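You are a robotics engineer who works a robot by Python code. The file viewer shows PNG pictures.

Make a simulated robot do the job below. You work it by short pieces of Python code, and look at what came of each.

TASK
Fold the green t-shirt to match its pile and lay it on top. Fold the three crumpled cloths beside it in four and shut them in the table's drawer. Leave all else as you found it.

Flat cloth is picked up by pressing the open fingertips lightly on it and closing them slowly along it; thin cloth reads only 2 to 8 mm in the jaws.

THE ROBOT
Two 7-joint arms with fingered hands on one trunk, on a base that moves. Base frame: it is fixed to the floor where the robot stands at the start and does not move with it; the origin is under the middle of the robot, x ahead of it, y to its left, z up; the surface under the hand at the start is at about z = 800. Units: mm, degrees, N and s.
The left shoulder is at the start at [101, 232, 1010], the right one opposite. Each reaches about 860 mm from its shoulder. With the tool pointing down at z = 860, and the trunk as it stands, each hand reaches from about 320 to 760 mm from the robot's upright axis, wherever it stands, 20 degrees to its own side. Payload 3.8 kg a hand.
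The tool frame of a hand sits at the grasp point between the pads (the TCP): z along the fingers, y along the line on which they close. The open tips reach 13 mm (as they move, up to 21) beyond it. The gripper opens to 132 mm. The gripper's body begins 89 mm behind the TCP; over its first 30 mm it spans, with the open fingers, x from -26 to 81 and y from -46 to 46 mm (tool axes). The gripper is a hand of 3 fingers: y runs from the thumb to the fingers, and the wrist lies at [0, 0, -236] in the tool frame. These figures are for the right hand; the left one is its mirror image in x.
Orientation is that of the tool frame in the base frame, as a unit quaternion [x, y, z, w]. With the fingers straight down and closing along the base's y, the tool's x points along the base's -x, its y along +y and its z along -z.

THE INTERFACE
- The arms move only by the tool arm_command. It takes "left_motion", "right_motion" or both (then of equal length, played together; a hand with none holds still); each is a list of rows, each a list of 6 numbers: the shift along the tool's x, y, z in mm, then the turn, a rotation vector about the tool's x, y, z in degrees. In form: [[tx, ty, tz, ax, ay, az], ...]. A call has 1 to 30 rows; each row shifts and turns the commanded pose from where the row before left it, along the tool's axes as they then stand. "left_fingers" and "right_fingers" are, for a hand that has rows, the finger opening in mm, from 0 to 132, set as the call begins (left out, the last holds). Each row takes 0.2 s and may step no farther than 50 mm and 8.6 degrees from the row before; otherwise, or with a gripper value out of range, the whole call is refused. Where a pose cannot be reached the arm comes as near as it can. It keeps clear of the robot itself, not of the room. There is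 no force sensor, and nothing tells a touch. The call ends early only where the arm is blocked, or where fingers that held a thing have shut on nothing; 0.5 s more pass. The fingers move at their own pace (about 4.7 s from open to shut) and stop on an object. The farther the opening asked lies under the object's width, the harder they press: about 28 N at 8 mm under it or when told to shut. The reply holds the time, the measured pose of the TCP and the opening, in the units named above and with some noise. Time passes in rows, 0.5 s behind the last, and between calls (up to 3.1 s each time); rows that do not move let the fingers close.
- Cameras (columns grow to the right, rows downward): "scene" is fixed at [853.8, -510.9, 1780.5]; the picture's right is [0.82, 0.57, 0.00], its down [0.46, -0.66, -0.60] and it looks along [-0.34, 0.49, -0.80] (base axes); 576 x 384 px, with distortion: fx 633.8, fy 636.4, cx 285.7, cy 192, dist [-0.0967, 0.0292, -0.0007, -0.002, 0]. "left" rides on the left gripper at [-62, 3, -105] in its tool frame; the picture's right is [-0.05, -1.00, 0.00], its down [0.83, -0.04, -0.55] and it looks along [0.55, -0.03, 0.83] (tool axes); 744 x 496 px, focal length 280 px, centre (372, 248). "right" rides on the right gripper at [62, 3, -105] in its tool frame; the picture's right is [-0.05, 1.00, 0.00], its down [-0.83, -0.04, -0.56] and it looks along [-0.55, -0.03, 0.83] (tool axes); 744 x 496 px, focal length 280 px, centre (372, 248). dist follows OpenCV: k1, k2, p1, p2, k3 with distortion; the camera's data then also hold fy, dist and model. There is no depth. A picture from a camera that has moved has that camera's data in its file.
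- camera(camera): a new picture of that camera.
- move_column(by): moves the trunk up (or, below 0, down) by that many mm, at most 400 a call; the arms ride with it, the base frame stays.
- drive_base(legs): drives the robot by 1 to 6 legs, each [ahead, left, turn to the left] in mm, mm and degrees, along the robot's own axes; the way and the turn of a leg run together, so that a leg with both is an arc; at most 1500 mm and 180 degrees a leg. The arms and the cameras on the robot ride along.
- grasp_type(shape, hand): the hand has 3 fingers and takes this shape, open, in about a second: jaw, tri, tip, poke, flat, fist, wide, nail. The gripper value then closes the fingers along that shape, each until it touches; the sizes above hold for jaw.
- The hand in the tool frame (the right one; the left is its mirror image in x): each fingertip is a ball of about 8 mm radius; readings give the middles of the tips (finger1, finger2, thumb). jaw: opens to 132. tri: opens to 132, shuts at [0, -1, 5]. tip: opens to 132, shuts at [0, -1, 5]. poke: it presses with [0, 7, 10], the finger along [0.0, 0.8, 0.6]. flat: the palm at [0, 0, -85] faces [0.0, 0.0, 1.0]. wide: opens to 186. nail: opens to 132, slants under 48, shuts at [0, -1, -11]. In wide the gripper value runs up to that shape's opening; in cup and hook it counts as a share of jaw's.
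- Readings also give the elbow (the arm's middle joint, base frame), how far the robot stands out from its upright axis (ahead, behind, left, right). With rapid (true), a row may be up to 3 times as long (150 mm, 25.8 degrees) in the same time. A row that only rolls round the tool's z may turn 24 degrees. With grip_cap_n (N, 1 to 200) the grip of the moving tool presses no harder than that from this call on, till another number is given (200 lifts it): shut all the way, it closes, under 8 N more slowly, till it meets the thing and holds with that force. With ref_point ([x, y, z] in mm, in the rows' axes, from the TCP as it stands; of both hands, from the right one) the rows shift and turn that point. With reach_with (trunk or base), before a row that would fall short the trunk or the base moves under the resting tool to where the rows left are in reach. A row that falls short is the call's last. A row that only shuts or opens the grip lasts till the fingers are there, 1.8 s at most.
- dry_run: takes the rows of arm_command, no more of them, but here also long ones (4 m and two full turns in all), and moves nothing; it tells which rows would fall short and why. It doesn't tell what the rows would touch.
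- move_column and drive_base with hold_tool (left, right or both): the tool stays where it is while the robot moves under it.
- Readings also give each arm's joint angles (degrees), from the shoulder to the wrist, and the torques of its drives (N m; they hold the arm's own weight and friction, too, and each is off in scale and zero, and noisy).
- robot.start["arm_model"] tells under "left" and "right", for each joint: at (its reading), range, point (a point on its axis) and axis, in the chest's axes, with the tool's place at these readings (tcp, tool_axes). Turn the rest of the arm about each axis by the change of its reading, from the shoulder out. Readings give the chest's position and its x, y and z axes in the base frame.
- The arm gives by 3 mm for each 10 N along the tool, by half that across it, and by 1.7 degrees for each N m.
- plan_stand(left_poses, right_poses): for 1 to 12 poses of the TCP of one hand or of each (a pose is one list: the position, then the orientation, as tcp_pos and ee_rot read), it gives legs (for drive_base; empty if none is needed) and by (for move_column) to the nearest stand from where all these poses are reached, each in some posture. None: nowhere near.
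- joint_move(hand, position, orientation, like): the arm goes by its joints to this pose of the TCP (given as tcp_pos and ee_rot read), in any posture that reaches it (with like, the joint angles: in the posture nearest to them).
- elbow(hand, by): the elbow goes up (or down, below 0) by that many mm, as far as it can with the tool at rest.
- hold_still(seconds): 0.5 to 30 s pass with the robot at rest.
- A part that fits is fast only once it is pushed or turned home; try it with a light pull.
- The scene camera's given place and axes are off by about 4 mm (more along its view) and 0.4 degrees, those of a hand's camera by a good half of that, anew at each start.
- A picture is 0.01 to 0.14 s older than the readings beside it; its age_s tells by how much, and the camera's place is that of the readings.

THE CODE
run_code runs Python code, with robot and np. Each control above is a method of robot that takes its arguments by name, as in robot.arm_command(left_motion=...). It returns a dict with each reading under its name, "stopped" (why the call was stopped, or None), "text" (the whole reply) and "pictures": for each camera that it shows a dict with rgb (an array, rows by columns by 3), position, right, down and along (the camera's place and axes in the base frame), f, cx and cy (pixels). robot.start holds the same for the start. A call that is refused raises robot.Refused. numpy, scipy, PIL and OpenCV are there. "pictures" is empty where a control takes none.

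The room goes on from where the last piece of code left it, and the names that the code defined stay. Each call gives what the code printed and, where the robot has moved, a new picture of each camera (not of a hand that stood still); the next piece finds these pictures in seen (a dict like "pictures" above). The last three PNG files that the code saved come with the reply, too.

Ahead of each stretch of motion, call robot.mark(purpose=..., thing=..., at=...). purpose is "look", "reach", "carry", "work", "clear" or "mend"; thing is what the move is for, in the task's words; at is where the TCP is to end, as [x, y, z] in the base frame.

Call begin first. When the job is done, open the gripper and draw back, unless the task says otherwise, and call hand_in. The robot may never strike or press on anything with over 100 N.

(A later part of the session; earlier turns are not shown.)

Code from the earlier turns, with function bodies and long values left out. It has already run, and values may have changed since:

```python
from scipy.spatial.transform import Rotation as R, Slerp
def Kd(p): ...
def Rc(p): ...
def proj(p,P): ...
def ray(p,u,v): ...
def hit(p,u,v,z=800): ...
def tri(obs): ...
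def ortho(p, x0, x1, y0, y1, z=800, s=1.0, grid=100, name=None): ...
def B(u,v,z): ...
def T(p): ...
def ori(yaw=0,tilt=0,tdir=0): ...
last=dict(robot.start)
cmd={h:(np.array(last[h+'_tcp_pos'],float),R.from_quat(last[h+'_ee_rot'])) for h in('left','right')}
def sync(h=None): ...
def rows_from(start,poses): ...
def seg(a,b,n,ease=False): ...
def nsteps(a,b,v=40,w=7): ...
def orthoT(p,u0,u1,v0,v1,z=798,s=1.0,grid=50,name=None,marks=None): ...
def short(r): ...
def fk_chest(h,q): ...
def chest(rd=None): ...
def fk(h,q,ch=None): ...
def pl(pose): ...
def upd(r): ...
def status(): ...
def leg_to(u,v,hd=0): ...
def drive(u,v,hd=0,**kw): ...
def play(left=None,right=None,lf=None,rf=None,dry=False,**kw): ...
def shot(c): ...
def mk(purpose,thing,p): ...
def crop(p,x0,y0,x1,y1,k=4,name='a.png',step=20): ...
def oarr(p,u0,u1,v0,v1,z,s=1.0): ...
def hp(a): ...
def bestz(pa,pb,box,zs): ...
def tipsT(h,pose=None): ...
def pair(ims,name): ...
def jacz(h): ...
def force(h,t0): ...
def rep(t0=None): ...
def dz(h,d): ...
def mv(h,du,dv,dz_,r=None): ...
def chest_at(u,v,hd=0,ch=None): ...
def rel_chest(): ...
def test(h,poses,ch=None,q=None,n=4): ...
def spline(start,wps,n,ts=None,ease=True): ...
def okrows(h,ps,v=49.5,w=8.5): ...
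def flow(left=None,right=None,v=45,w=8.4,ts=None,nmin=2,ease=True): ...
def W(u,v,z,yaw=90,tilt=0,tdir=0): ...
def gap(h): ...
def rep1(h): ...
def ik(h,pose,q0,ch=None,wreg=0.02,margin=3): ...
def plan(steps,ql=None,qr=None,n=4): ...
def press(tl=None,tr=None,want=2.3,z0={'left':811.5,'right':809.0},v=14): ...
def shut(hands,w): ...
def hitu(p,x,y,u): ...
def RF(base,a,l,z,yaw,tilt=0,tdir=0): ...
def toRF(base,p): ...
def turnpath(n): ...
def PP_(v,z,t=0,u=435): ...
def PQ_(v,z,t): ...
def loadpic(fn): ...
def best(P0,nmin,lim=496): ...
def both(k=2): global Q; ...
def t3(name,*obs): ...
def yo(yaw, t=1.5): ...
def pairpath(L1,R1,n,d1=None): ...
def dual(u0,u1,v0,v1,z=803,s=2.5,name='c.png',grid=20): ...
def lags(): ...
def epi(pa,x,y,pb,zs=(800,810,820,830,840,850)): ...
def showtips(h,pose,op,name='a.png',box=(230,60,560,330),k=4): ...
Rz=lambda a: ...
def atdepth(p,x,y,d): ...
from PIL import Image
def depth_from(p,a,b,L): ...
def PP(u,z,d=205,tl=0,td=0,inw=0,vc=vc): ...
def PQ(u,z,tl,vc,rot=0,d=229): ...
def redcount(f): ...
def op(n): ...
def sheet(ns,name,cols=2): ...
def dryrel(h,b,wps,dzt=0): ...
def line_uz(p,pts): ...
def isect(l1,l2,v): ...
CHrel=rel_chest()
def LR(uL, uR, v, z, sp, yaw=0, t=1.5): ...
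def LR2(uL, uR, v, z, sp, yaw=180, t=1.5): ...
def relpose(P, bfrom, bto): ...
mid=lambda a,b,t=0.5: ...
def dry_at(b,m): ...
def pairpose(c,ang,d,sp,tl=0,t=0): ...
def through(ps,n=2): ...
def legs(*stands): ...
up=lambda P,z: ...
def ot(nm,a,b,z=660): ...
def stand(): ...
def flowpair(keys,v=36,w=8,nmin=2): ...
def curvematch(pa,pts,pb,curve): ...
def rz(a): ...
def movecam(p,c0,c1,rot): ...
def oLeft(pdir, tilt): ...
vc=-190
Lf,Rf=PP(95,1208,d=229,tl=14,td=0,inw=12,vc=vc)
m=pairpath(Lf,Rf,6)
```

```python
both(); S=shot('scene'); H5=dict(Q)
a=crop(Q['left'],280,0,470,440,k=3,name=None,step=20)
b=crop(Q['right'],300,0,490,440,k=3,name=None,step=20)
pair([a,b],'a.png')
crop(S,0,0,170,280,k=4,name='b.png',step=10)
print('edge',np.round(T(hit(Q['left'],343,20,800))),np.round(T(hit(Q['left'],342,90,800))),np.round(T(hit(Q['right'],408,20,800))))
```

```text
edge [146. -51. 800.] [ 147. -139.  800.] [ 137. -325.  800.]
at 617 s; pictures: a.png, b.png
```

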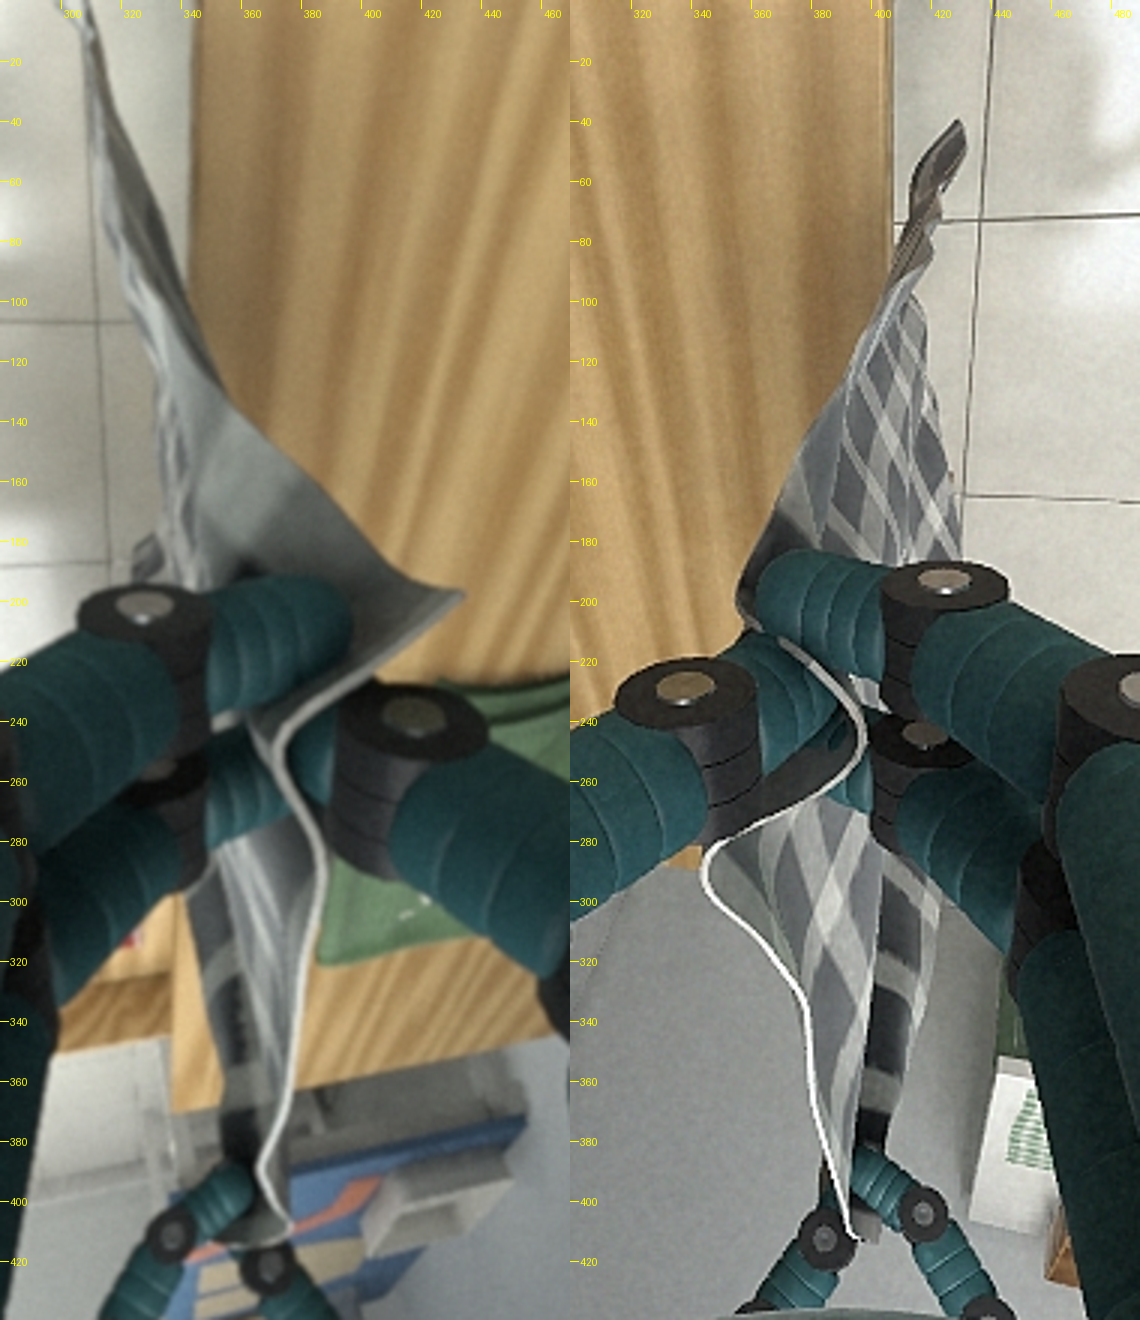

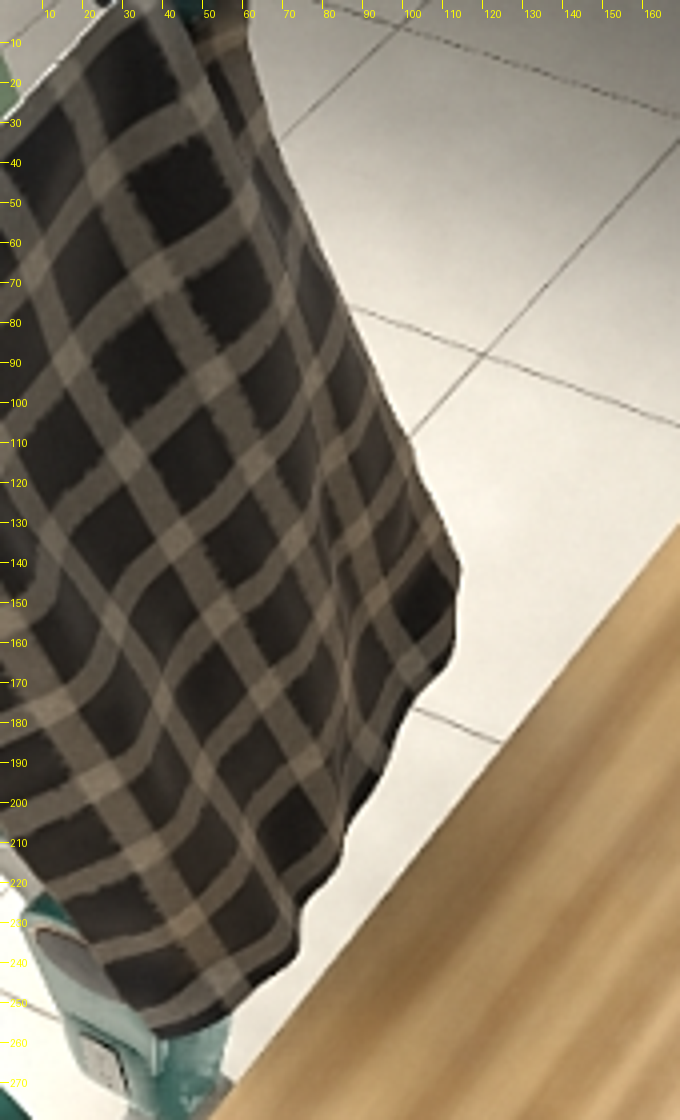

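```python
d=232
ks=[PP(105,1125,d,10,0,10,vc),PP(170,1075,d,8,0,6,vc),PP(270,1035,d,14,0,3,vc),PP(360,995,d,24,0,0,vc),PP(425,970,d,32,0,0,vc),PP(480,960,d,38,0,0,vc)]
m=flow([k[0] for k in ks],[k[1] for k in ks],v=30,w=6)
print(len(m['left']),[int(np.linalg.norm(a[0]-b[0])) for a,b in zip(m['left'],m['right'])])
if play(**m,dry=True):
    mk('work','dark cloth, laid out on the table',ks[-1][0][0])
    play(**m)
status(); print(gap('left'),gap('right'))
```

```text
22 [229, 230, 231, 231, 231, 232, 231, 231, 232, 231, 232, 231, 231, 231, 232, 231, 231, 232, 232, 232, 231, 231]
dry: every row is in reach
t 623.1 base uv [-296.6 -197.9] hd -1.8 chest [-275. -200. 1130.] travel [-427.0, 55.0]
left tcpT [481.4 -77.  960.9] cmd [480. -74. 960.] w 0.0 q [ 103.   41.  -69.   59.   61.  -65. -133.]
right tcpT [ 481.7 -306.4  960.7] cmd [ 480. -306.  960.] w 0.0 q [ 112.   34.  -85.   51. -106.   56.   48.]
2.7 3.6
at 623 s; pictures: scene, right, left
```

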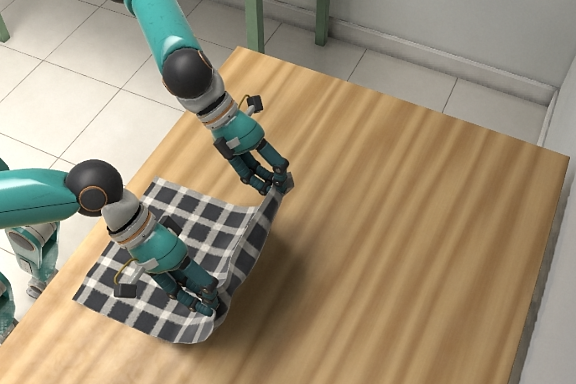

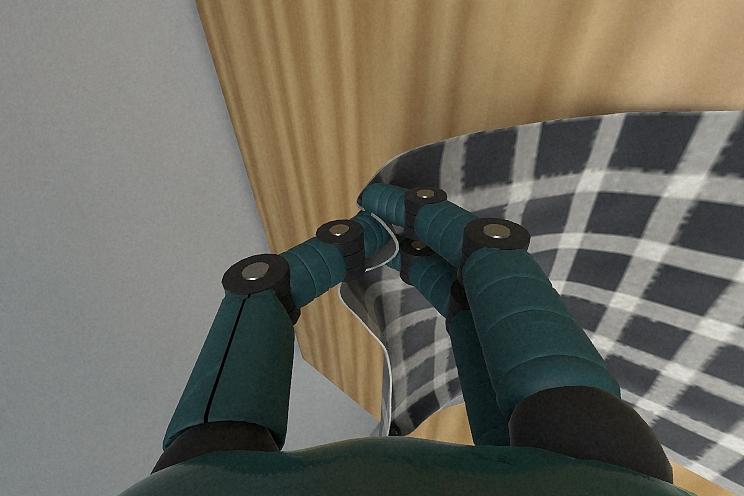

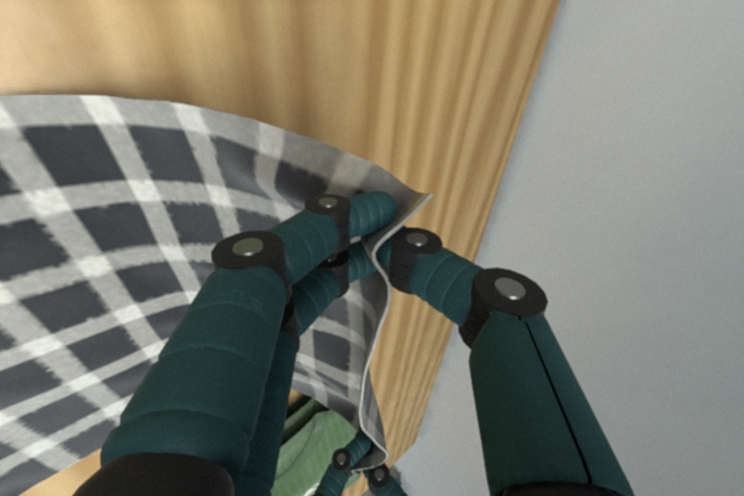

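```python
both(); S=shot('scene'); H6=dict(Q); H6['scene']=S
orthoT(S,100,540,-400,20,z=802,s=2.4,grid=20).save('a.png')
crop(S,60,160,310,360,k=5,name='b.png',step=10)
```

```text
at 623 s; pictures: a.png, b.png
```

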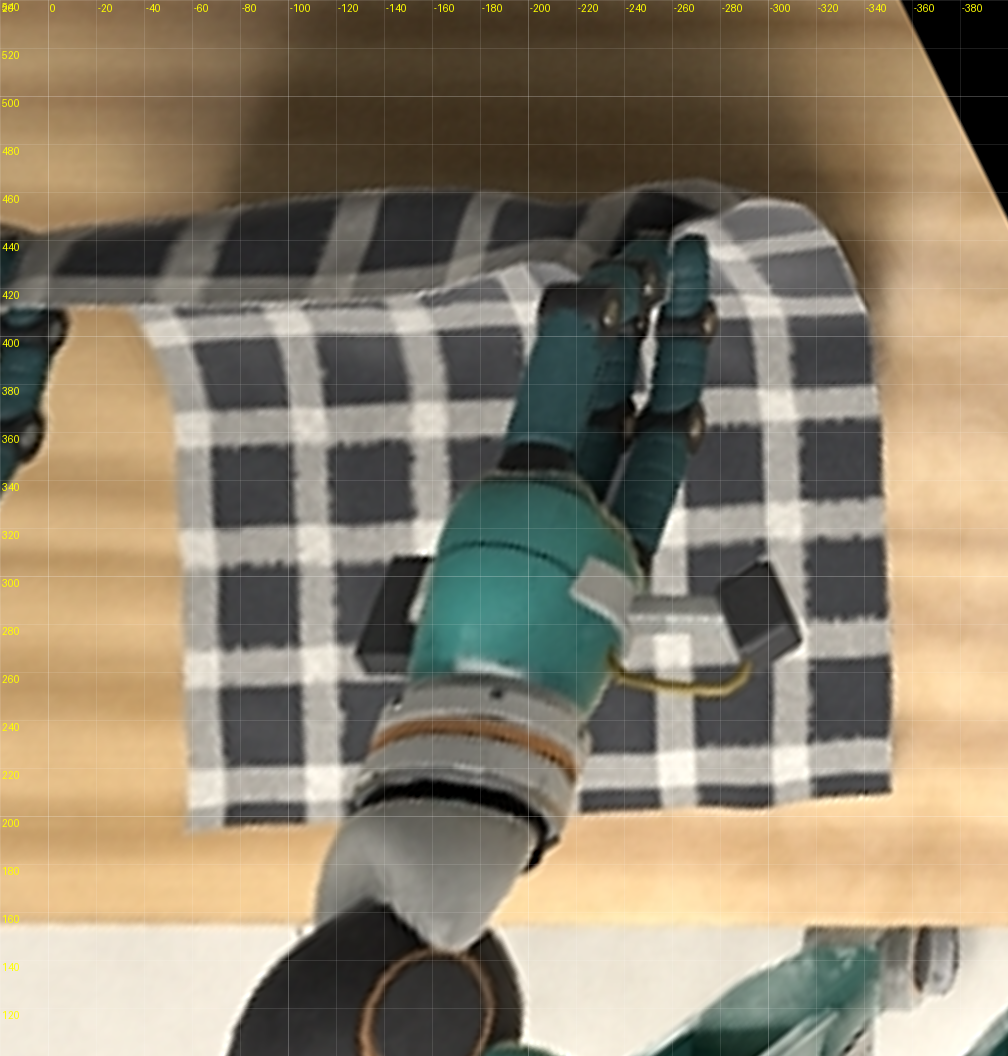

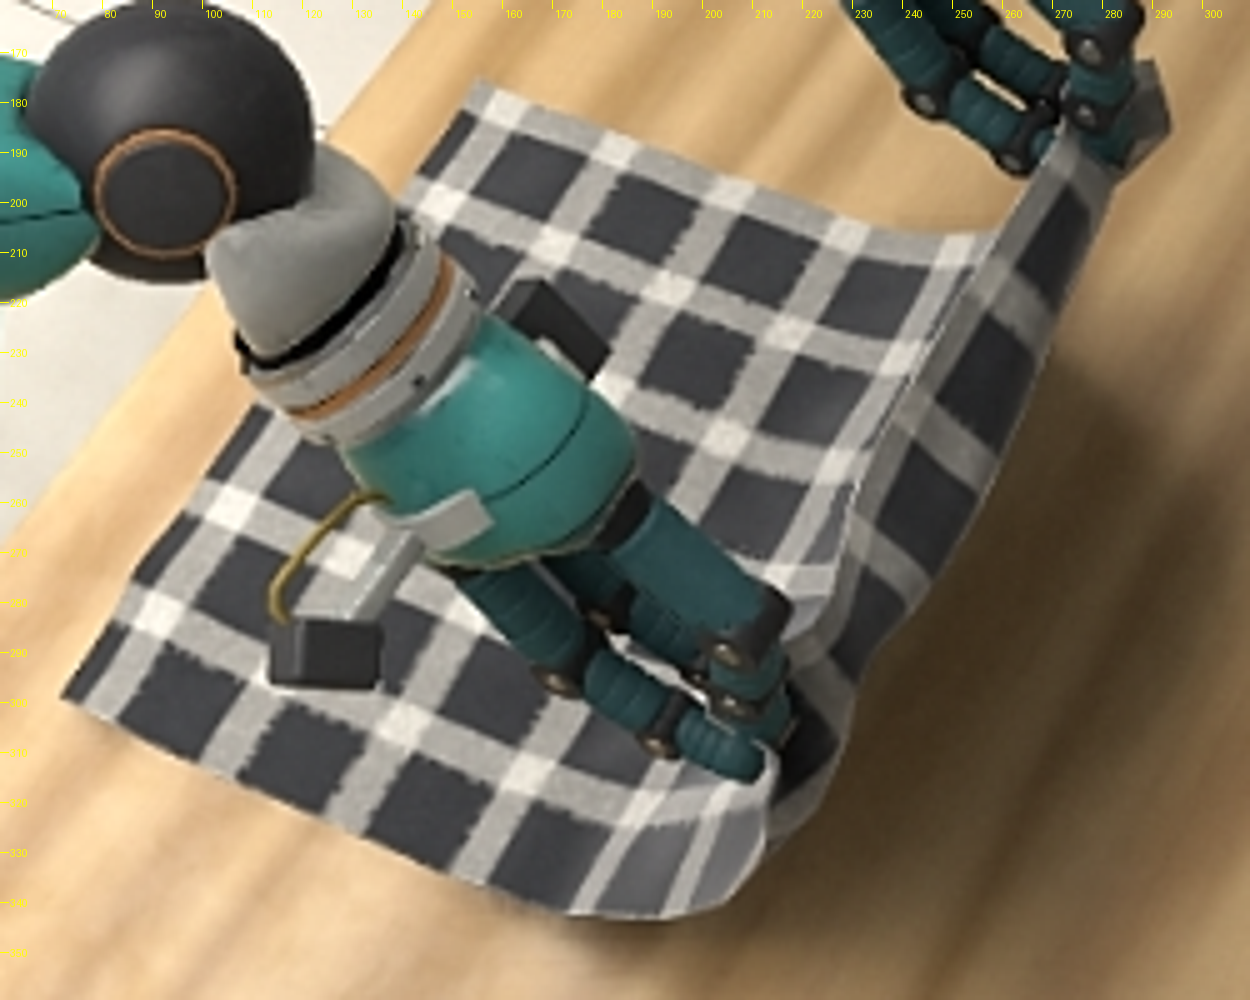

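```python
dual(100,540,-400,20,z=802,s=1.8,name='a.png')
for h in('left','right'):
    P=(np.array(last[h+'_tcp_pos']),R.from_quat(last[h+'_ee_rot']))
    print(h,[np.round(proj(S,P[0]+P[1].apply(t))[0],1).tolist() for t in last[h+'_fingertips']])
```

```text
left [[285.5, 179.6], [279.3, 191.2], [283.4, 184.6]]
right [[208.9, 306.9], [218.0, 293.6], [213.6, 299.1]]
at 623 s; pictures: a.png
```

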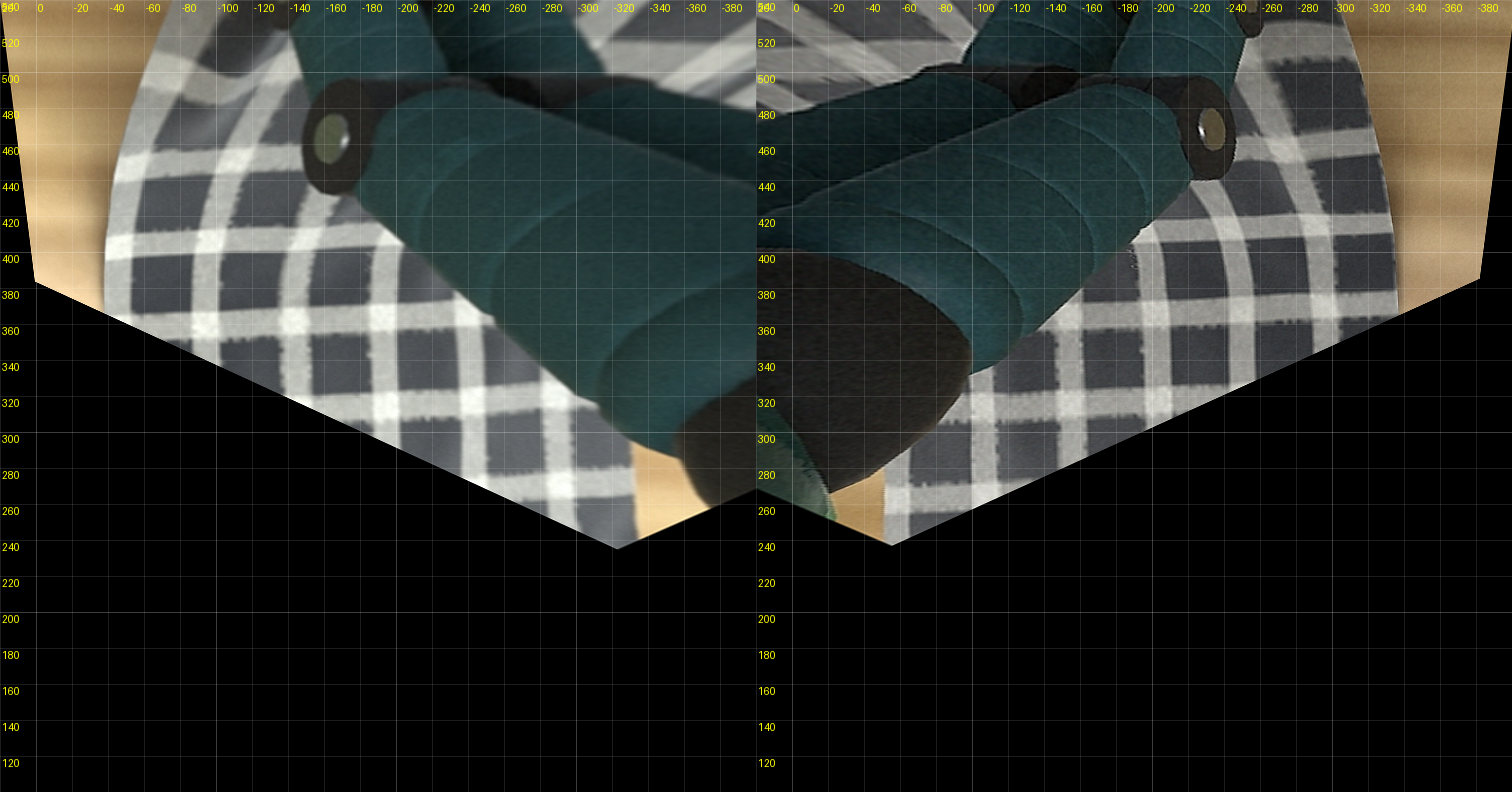

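```python
d=231
ks=[PQ(402,953,33,-188,1,d),PQ(324,915,30,-189,2,d),PQ(272,868,30,-191,2.7,d),PQ(246,840,30,-192,2.7,d)]
m=flow([k[0] for k in ks],[k[1] for k in ks],v=26,w=6)
print(len(m['left']),[int(np.linalg.norm(a[0]-b[0])) for a,b in zip(m['left'],m['right'])])
if play(**m,dry=True):
    mk('work','dark cloth, first fold',ks[-1][0][0])
    play(**m)
status(); print(gap('left'),gap('right'))
```

```text
14 [231, 231, 231, 231, 230, 230, 230, 230, 231, 231, 230, 230, 230, 230]
dry: every row is in reach
t 627.2 base uv [-296.6 -197.9] hd -1.8 chest [-275. -200. 1129.] travel [-427.0, 55.0]
left tcpT [242.  -77.5 841. ] cmd [240.6 -76.6 840. ] w 0.0 q [ 88.  57. -75. 117.  48. -80. -92.]
right tcpT [ 253.2 -306.6  839.9] cmd [ 251.4 -307.4  840. ] w 0.0 q [ 104.   53.  -93.  111. -126.   65.   89.]
2.7 3.6
at 627 s; pictures: scene, right, left
```

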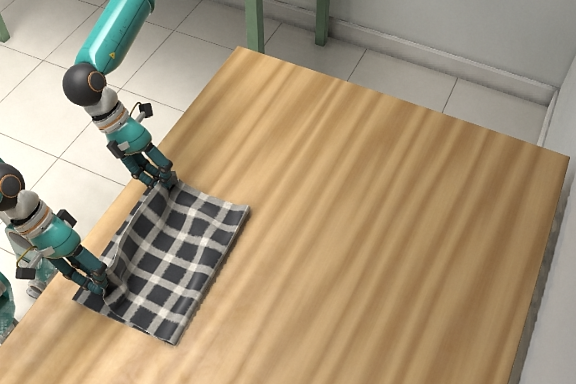

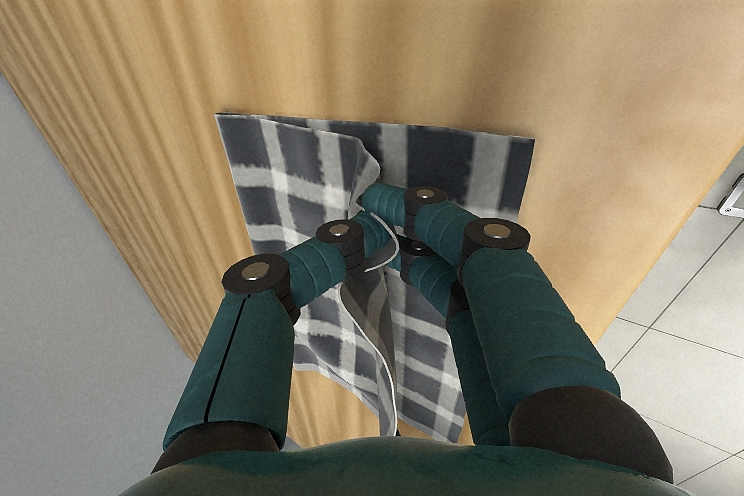

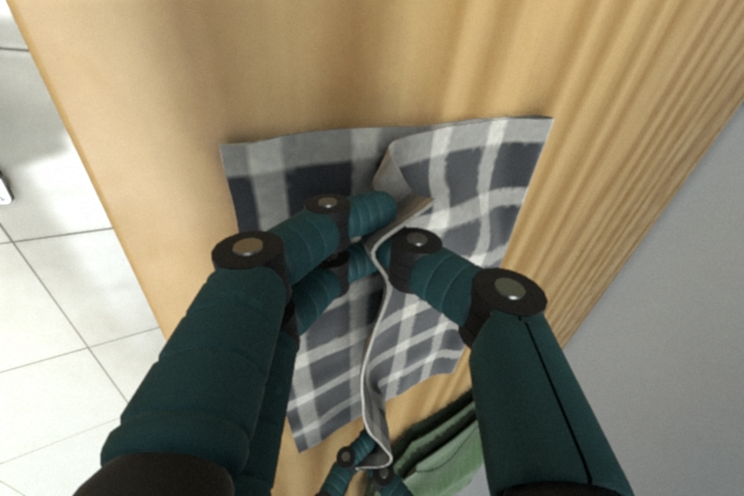

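```python
both(); S=shot('scene')
for n,p,x,y,z in[('L bottom',Q['left'],219,146,802),('R bottom',Q['right'],535,139,802),('L fold',Q['left'],553,118,806),('R fold',Q['right'],215,113,806)]:
    print(n,np.round(T(hit(p,x,y,z))))
t3('Lb',(Q['left'],219,146),(Q['right'],457,443))
t3('Rb',(Q['left'],299,451),(Q['right'],535,139))
dual(160,460,-380,0,z=803,s=2,name='a.png')
```

```text
L bottom [192. -48. 802.]
R bottom [ 203. -343.  802.]
L fold [410. -36. 806.]
R fold [ 391. -339.  806.]
Lb [190.9 -50.6 790.4] [[-4.2, 0.3], [-1.6, -0.8]]
Rb [ 205.6 -342.   797.7] [[-2.7, 1.5], [-7.6, -0.3]]
at 628 s; pictures: a.png
```

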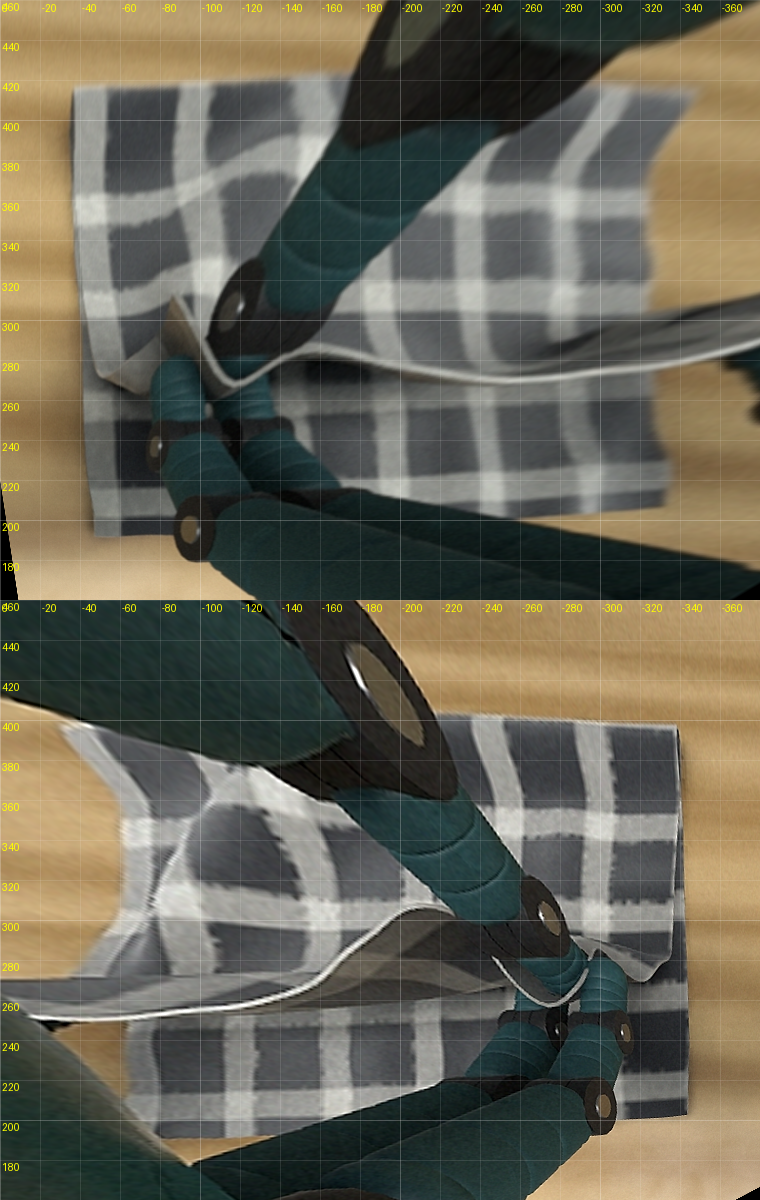

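```python
orthoT(S,160,460,-380,0,z=808,s=3,grid=20).save('a.png')
a=crop(Q['left'],200,90,570,260,k=3,name=None,step=20); b=crop(Q['right'],190,90,560,260,k=3,name=None,step=20)
im=Image.new('RGB',(a.width,a.height*2)); im.paste(a,(0,0)); im.paste(b,(0,a.height)); im.save('b.png')
t3('Rfold',(Q['right'],215,113),(Q['left'],454,374))
t3('Lfold',(Q['left'],553,118),(Q['right'],293,368))
t3('Rfold s',(Q['right'],215,113),(S,177,344))
t3('Lfold s',(Q['left'],553,118),(S,249,206))
```

```text
Rfold [ 404.2 -337.4  804.6] [[-9.1, 1.4], [-4.5, -1.9]]
Lfold [399.3 -35.4 807.9] [[-5.4, -0.6], [-2.5, 1.3]]
Rfold s [ 413.8 -336.3  791.3] [[-0.1, -1.3], [0.3, -0.4]]
Lfold s [398.4 -40.2 808.8] [[-7.7, 7.1], [2.0, -2.4]]
at 628 s; pictures: a.png, b.png
```

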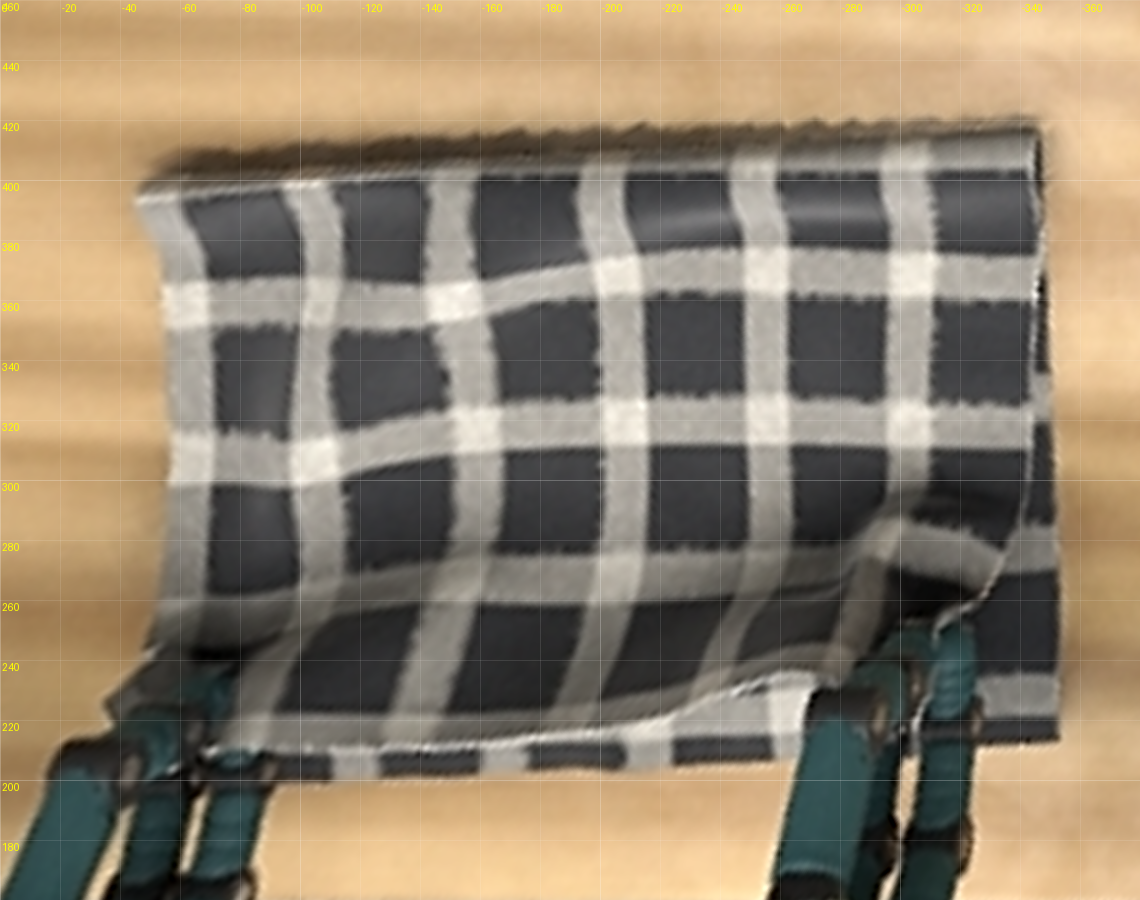

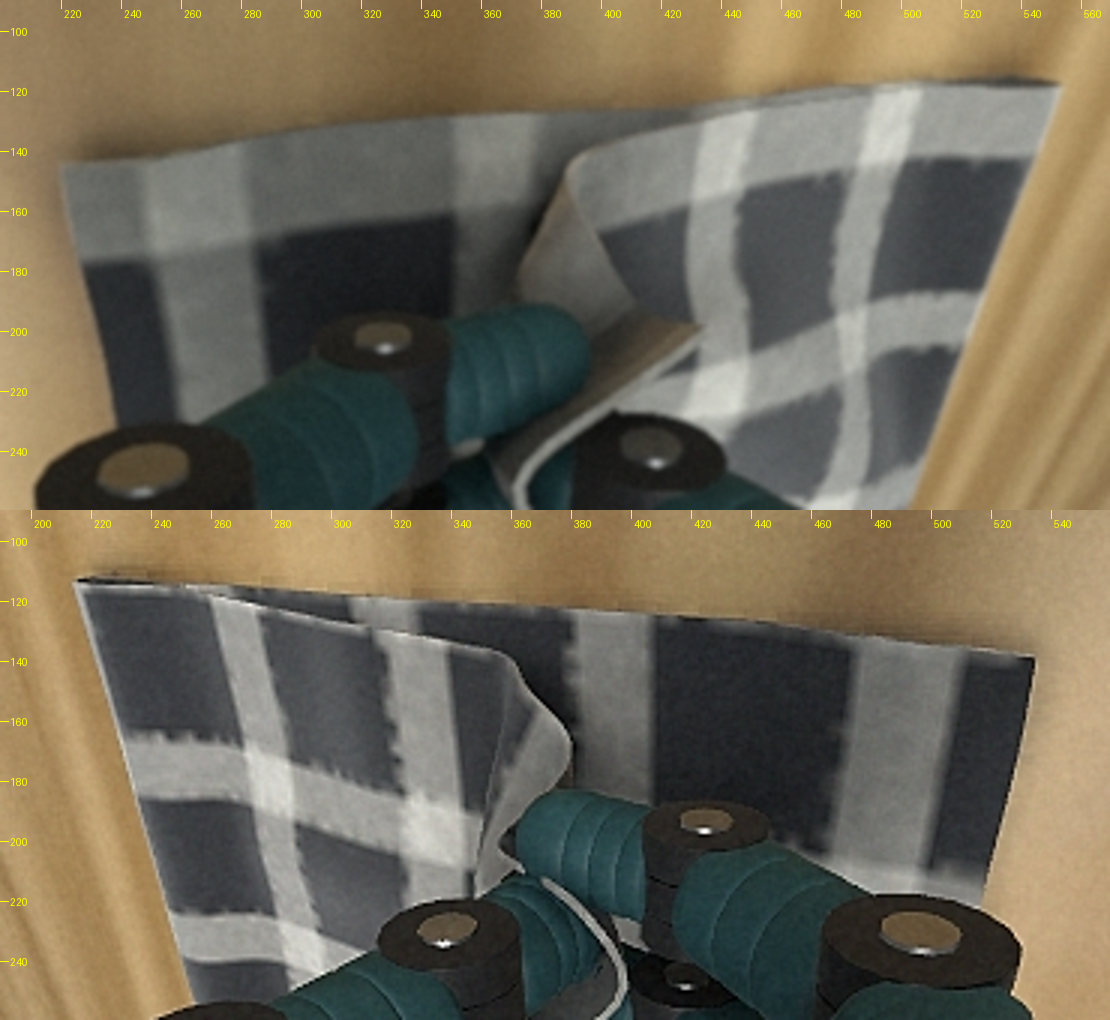

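```python
k=PQ(231,829,30,-194,2.7,231)
mk('work','dark cloth, first fold',k[0][0])
play(**pairpath(k[0],k[1],2))
k2=PQ(200,830,30,-195,2.7,235); k3=PQ(185,900,24,-195,2.7,250)
mk('clear','dark cloth',k3[0][0])
m=flow([k2[0],k3[0]],[k2[1],k3[1]],v=22)
m={h:[cmd[h]]*5+m[h] for h in m}
play(**m,lf=28,rf=28)
status()
```

```text
t 632.2 base uv [-296.7 -197.9] hd -1.7 chest [-275. -200. 1130.] travel [-427.0, 55.0]
left tcpT [180.6 -71.  900.5] cmd [179.1 -70.1 900. ] w 28.4 q [ 93.  62. -70. 128.  63. -88. -89.]
right tcpT [ 192.  -318.9  898.6] cmd [ 190.9 -319.9  900. ] w 29.2 q [ 110.   60.  -90.  123. -113.   72.   88.]
at 632 s; pictures: scene, right, left
```

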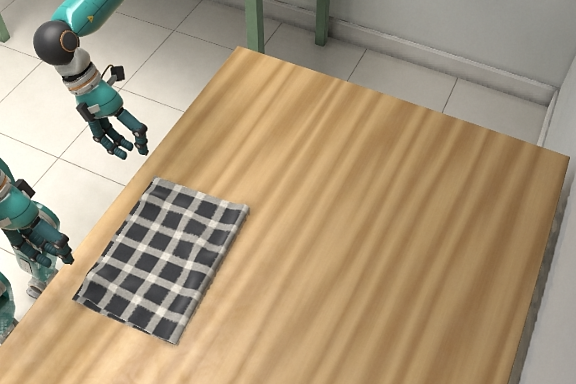

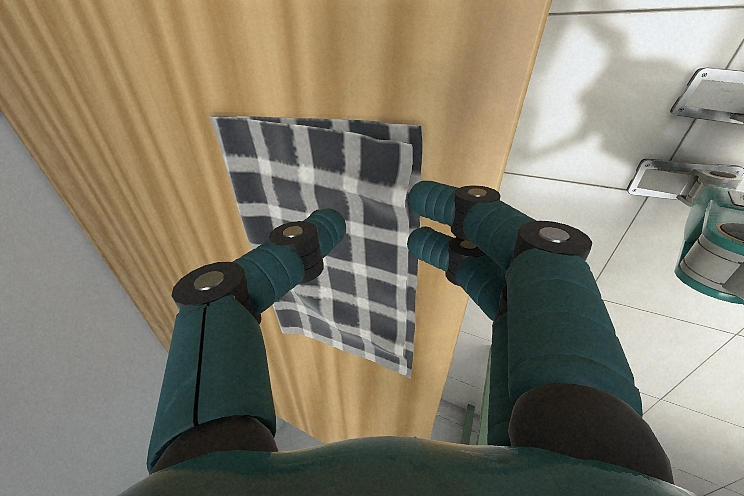

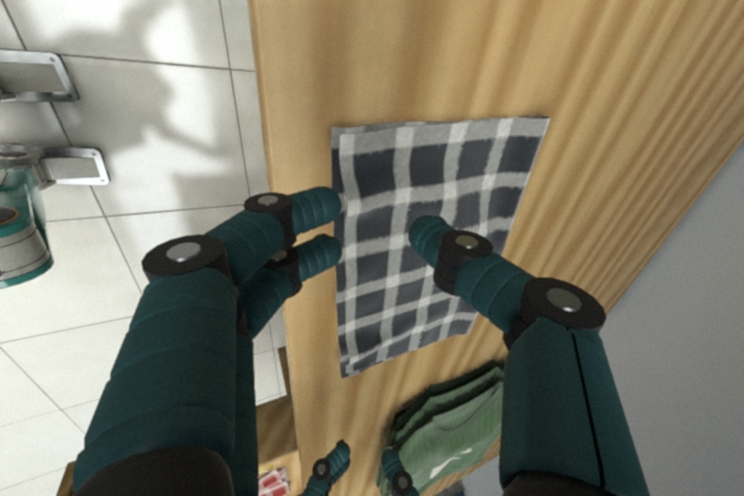

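```python
both(); S=shot('scene'); H7=dict(Q); H7['scene']=S
orthoT(S,160,460,-380,0,z=806,s=3,grid=20).save('a.png')
dual(160,460,-380,0,z=805,s=2.2,name='b.png')
```

```text
at 632 s; pictures: a.png, b.png
```

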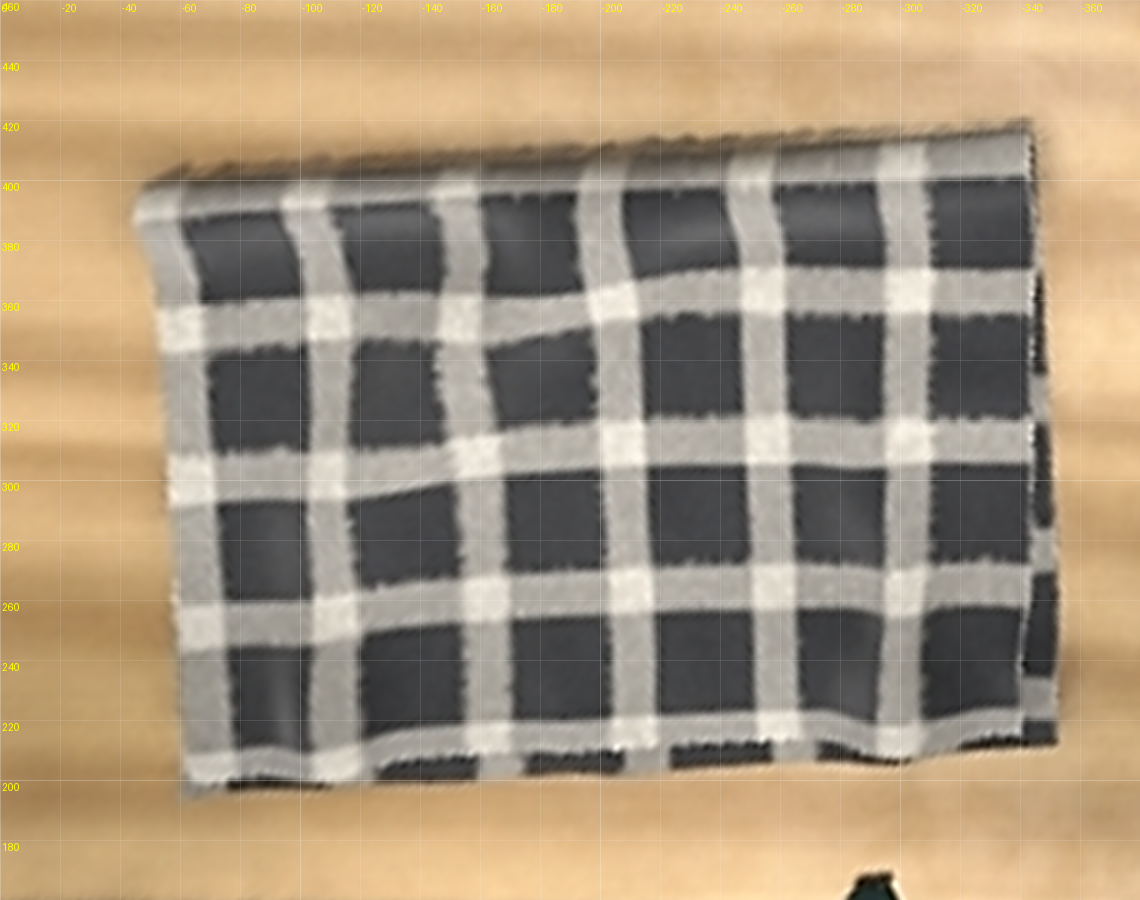

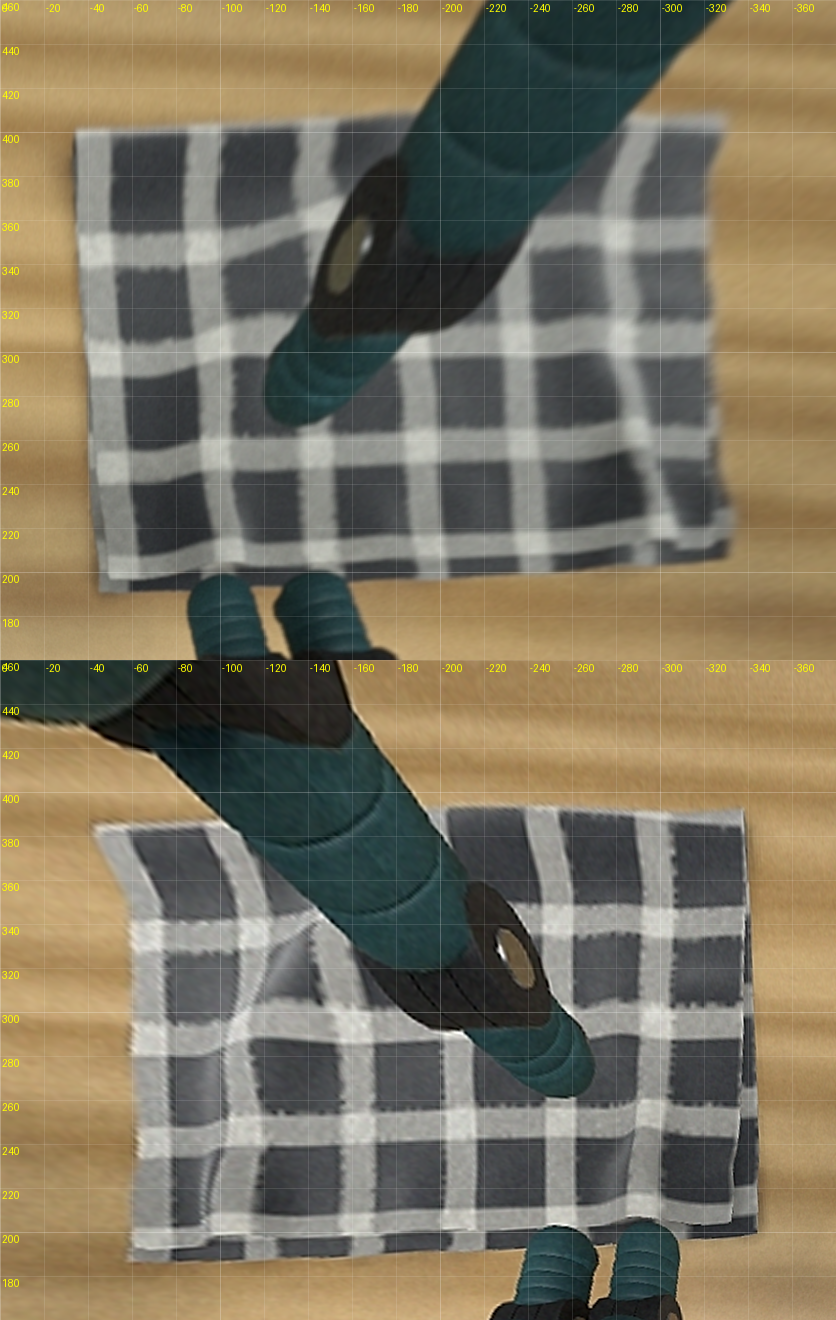

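```python
cu,cv,an=303,-189,2.2
ps=[(cmd['left'],cmd['right']),pairpose((235,-192,915),55,225,1,tl=12),pairpose((285,-190,905),15,190,1,tl=3),pairpose((cu,cv,860),an,172,1),pairpose((cu,cv,809),an,168,1,t=1.5),pairpose((290,-190,980),an,170,1)]
play(**through(ps,3),dry=True)
q=test('left',[p[0] for p in ps[1:]]); q=test('right',[p[1] for p in ps[1:]])
bn=stand(); bY2=(-212,-275,-50)
P=[relpose(q,bY2,bn) for q in pairpose((80,-775,1020),90,170,1,tl=8)]
c1=T((P[0][0]+P[1][0])/2); print(np.round(c1), 90+bn[2]-bY2[2])
print(CHrel[0], last['chest position'], np.round(chest_at(*bn)[0]))
```

```text
dry: left hand would fall short: row 4, 5, 6, 7, 8, 9, 10, 11, 12, 13, 14, 15 (row 4: joint 7 at its end (1 is at the shoulder); short by 9.0 mm and 4.0 degrees; no clear posture reaches the last pose from here; it does with the base 100.0 mm ahead and 0.0 to the left; it does with the tool turned by [6.0, -29.0, 0.0] degrees about the base axes; with reach_with the robot looks for a place from which the rows are in reach)
  left [ 300. -100.  915.] q [  98.   52.  -67.   86.   85.  -81. -158.] err 0.0 elbow [  74.  165. 1133.]
  left [ 377. -165.  905.] q [ 122.   39. -107.   79.   90.  -55. -169.] err 87.4 elbow [  90.   64. 1223.]
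  left [ 389. -186.  860.] q [ 131.   27. -134.   81.   90.  -30. -169.] err 104.7 elbow [  82.   -2. 1249.]
  left [ 387. -186.  809.] q [ 127.   23. -138.   77.   90.  -27. -169.] err 100.5 elbow [  89.  -19. 1219.]
  left [ 375. -187.  980.] q [ 135.   38. -116.   87.   90.  -51. -169.] err 115.8 elbow [  68.   47. 1288.]
  right [ 170. -284.  915.] q [114.  49. -85. 110. -93.  84. 120.] err 0.0 elbow [  63. -546. 1199.]
  right [ 193. -215.  905.] q [113.  36. -83.  90. -85.  84. 151.] err 0.0 elbow [  82. -482. 1178.]
  right [ 217. -192.  860.] q [109.  31. -84.  80. -87.  80. 158.] err 0.0 elbow [  87. -459. 1146.]
  right [ 219. -192.  809.] q [104.  29. -86.  78. -90.  74. 157.] err 0.0 elbow [  86. -459. 1116.]
  right [ 205. -193.  980.] q [119.  35. -79.  83. -79.  89. 159.] err 0.0 elbow [  79. -466. 1211.]
[ 271. -313. 1020.] 138.3
[5.69000090e+01 1.97428596e-01 9.97100000e+02] [-239.2, -241.1, 1129.6] [-205. -235.  997.]
at 632 s; pictures: scene
```

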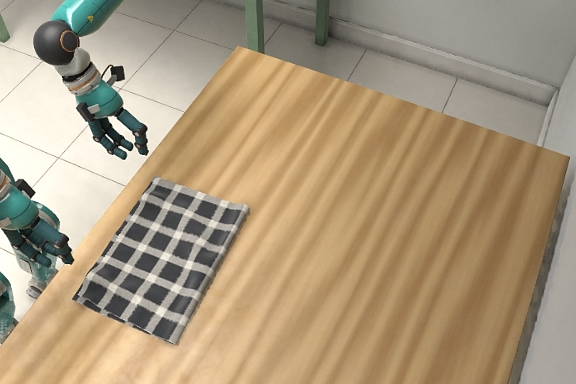

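```python
cu,cv,an=303,-189,182.2
ps=[(cmd['left'],cmd['right']),pairpose((235,-192,915),125,225,1,tl=12),pairpose((285,-190,905),165,190,1,tl=3),pairpose((cu,cv,860),an,172,1),pairpose((cu,cv,809),an,168,1,t=1.5),pairpose((290,-190,980),an,170,1),P]
play(**through(ps,3),dry=True)
ql=test('left',[p[0] for p in ps[1:]]); qr=test('right',[p[1] for p in ps[1:]])
keys=[(80,-774.5,1022,90,163,1,8),(70,-774,900,90,163,1,20),(92,-774,815,90,163,1,28),(40,-774,770,90,163,1,30),(-46,-774,695,90,163,1,30),(-86,-774,690,90,163,1,9)]
_=plan([(bY2,*pairpose(k[:3],k[3],k[4],k[5],tl=k[6])) for k in keys],ql,qr)
```

```text
dry: right hand would fall short: row 6, 7, 8, 9, 10, 11, 12, 13, 14, 15, 16 (row 6: the arm is stretched; short by 20.0 mm and 7.0 degrees; another posture of the arm reaches the last pose; with reach_with the robot looks for a place from which the rows are in reach)
  left [ 170. -100.  915.] q [ 97.  52. -66. 115.  79. -98. -61.] err 0.0 elbow [  72.  169. 1129.]
  left [ 193. -165.  905.] q [ 97.  40. -64.  96.  83. -99. -28.] err 0.0 elbow [  92.  106. 1109.]
  left [ 217. -192.  860.] q [ 94.  34. -65.  86.  79. -94. -16.] err 0.0 elbow [  93.   81. 1082.]
  left [ 219. -192.  809.] q [ 90.  33. -67.  85.  75. -88. -18.] err 0.0 elbow [  87.   84. 1054.]
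  left [ 205. -193.  980.] q [ 104.   37.  -59.   88.   88. -104.  -13.] err 0.0 elbow [  99.   79. 1145.]
  left [ 207. -256. 1020.] q [ 115.   26.  -62.   77.   86. -107.  -55.] err 0.0 elbow [  97.    0. 1184.]
  right [ 300. -284.  915.] q [110.  47. -83.  80. -85.  72.  21.] err 0.0 elbow [  68. -542. 1175.]
  right [ 377. -215.  905.] q [114.   8. -83.  11. -78.  84. -51.] err 14.8 elbow [  70. -332. 1141.]
  right [ 389. -186.  860.] q [111.   5. -89.  11. -76.  76. -65.] err 33.0 elbow [  64. -316. 1118.]
  right [ 387. -186.  809.] q [107.   3. -91.  11. -78.  72. -64.] err 36.5 elbow [  60. -315. 1091.]
  right [ 375. -187.  980.] q [121.   7. -80.  11. -81.  89. -65.] err 26.4 elbow [  62. -314. 1180.]
  right [ 334. -369. 1020.] q [120.  22. -63.   5. -94. 105. -41.] err 34.4 elbow [  79. -397. 1207.]
(-212, -275, -50) | l [  80 -693 1022] q[ 147   31  -69   70  103 -112  -56] e0/0 | r [  80 -856 1022] q[134  51 -58  58 -86 112  -9] e0/0 
(-212, -275, -50) | l [  70 -692  900] q[ 140   27  -78   85   93 -105  -44] e0/0 | r [  70 -856  900] q[112  64 -53  87 -87  89   0] e0/0 
(-212, -275, -50) | l [  92 -692  815] q[ 134   25  -87   88   84 -102  -39] e0/0 | r [  92 -856  815] q[100  65 -53  93 -93  72   0] e0/0 
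(-212, -275, -50) | l [  40 -692  770] q[ 132   15  -89   85   82 -101  -32] e0/0 | r [  40 -856  770] q[ 89  74 -51 103 -93  63  -1] e0/0 
(-212, -275, -50) | l [ -46 -693  695] q[127  -1 -93  73  79 -99 -27] e0/0 | r [ -46 -856  695] q[ 74  85 -52 110 -93  48  -7] e0/0 
(-212, -275, -50) | l [ -86 -692  690] q[122   6 -85  80  82 -88 -29] e0/0 | r [ -86 -856  690] q[ 84  81 -57 107 -94  73  -3] e0/0
at 632 s; pictures: scene
```

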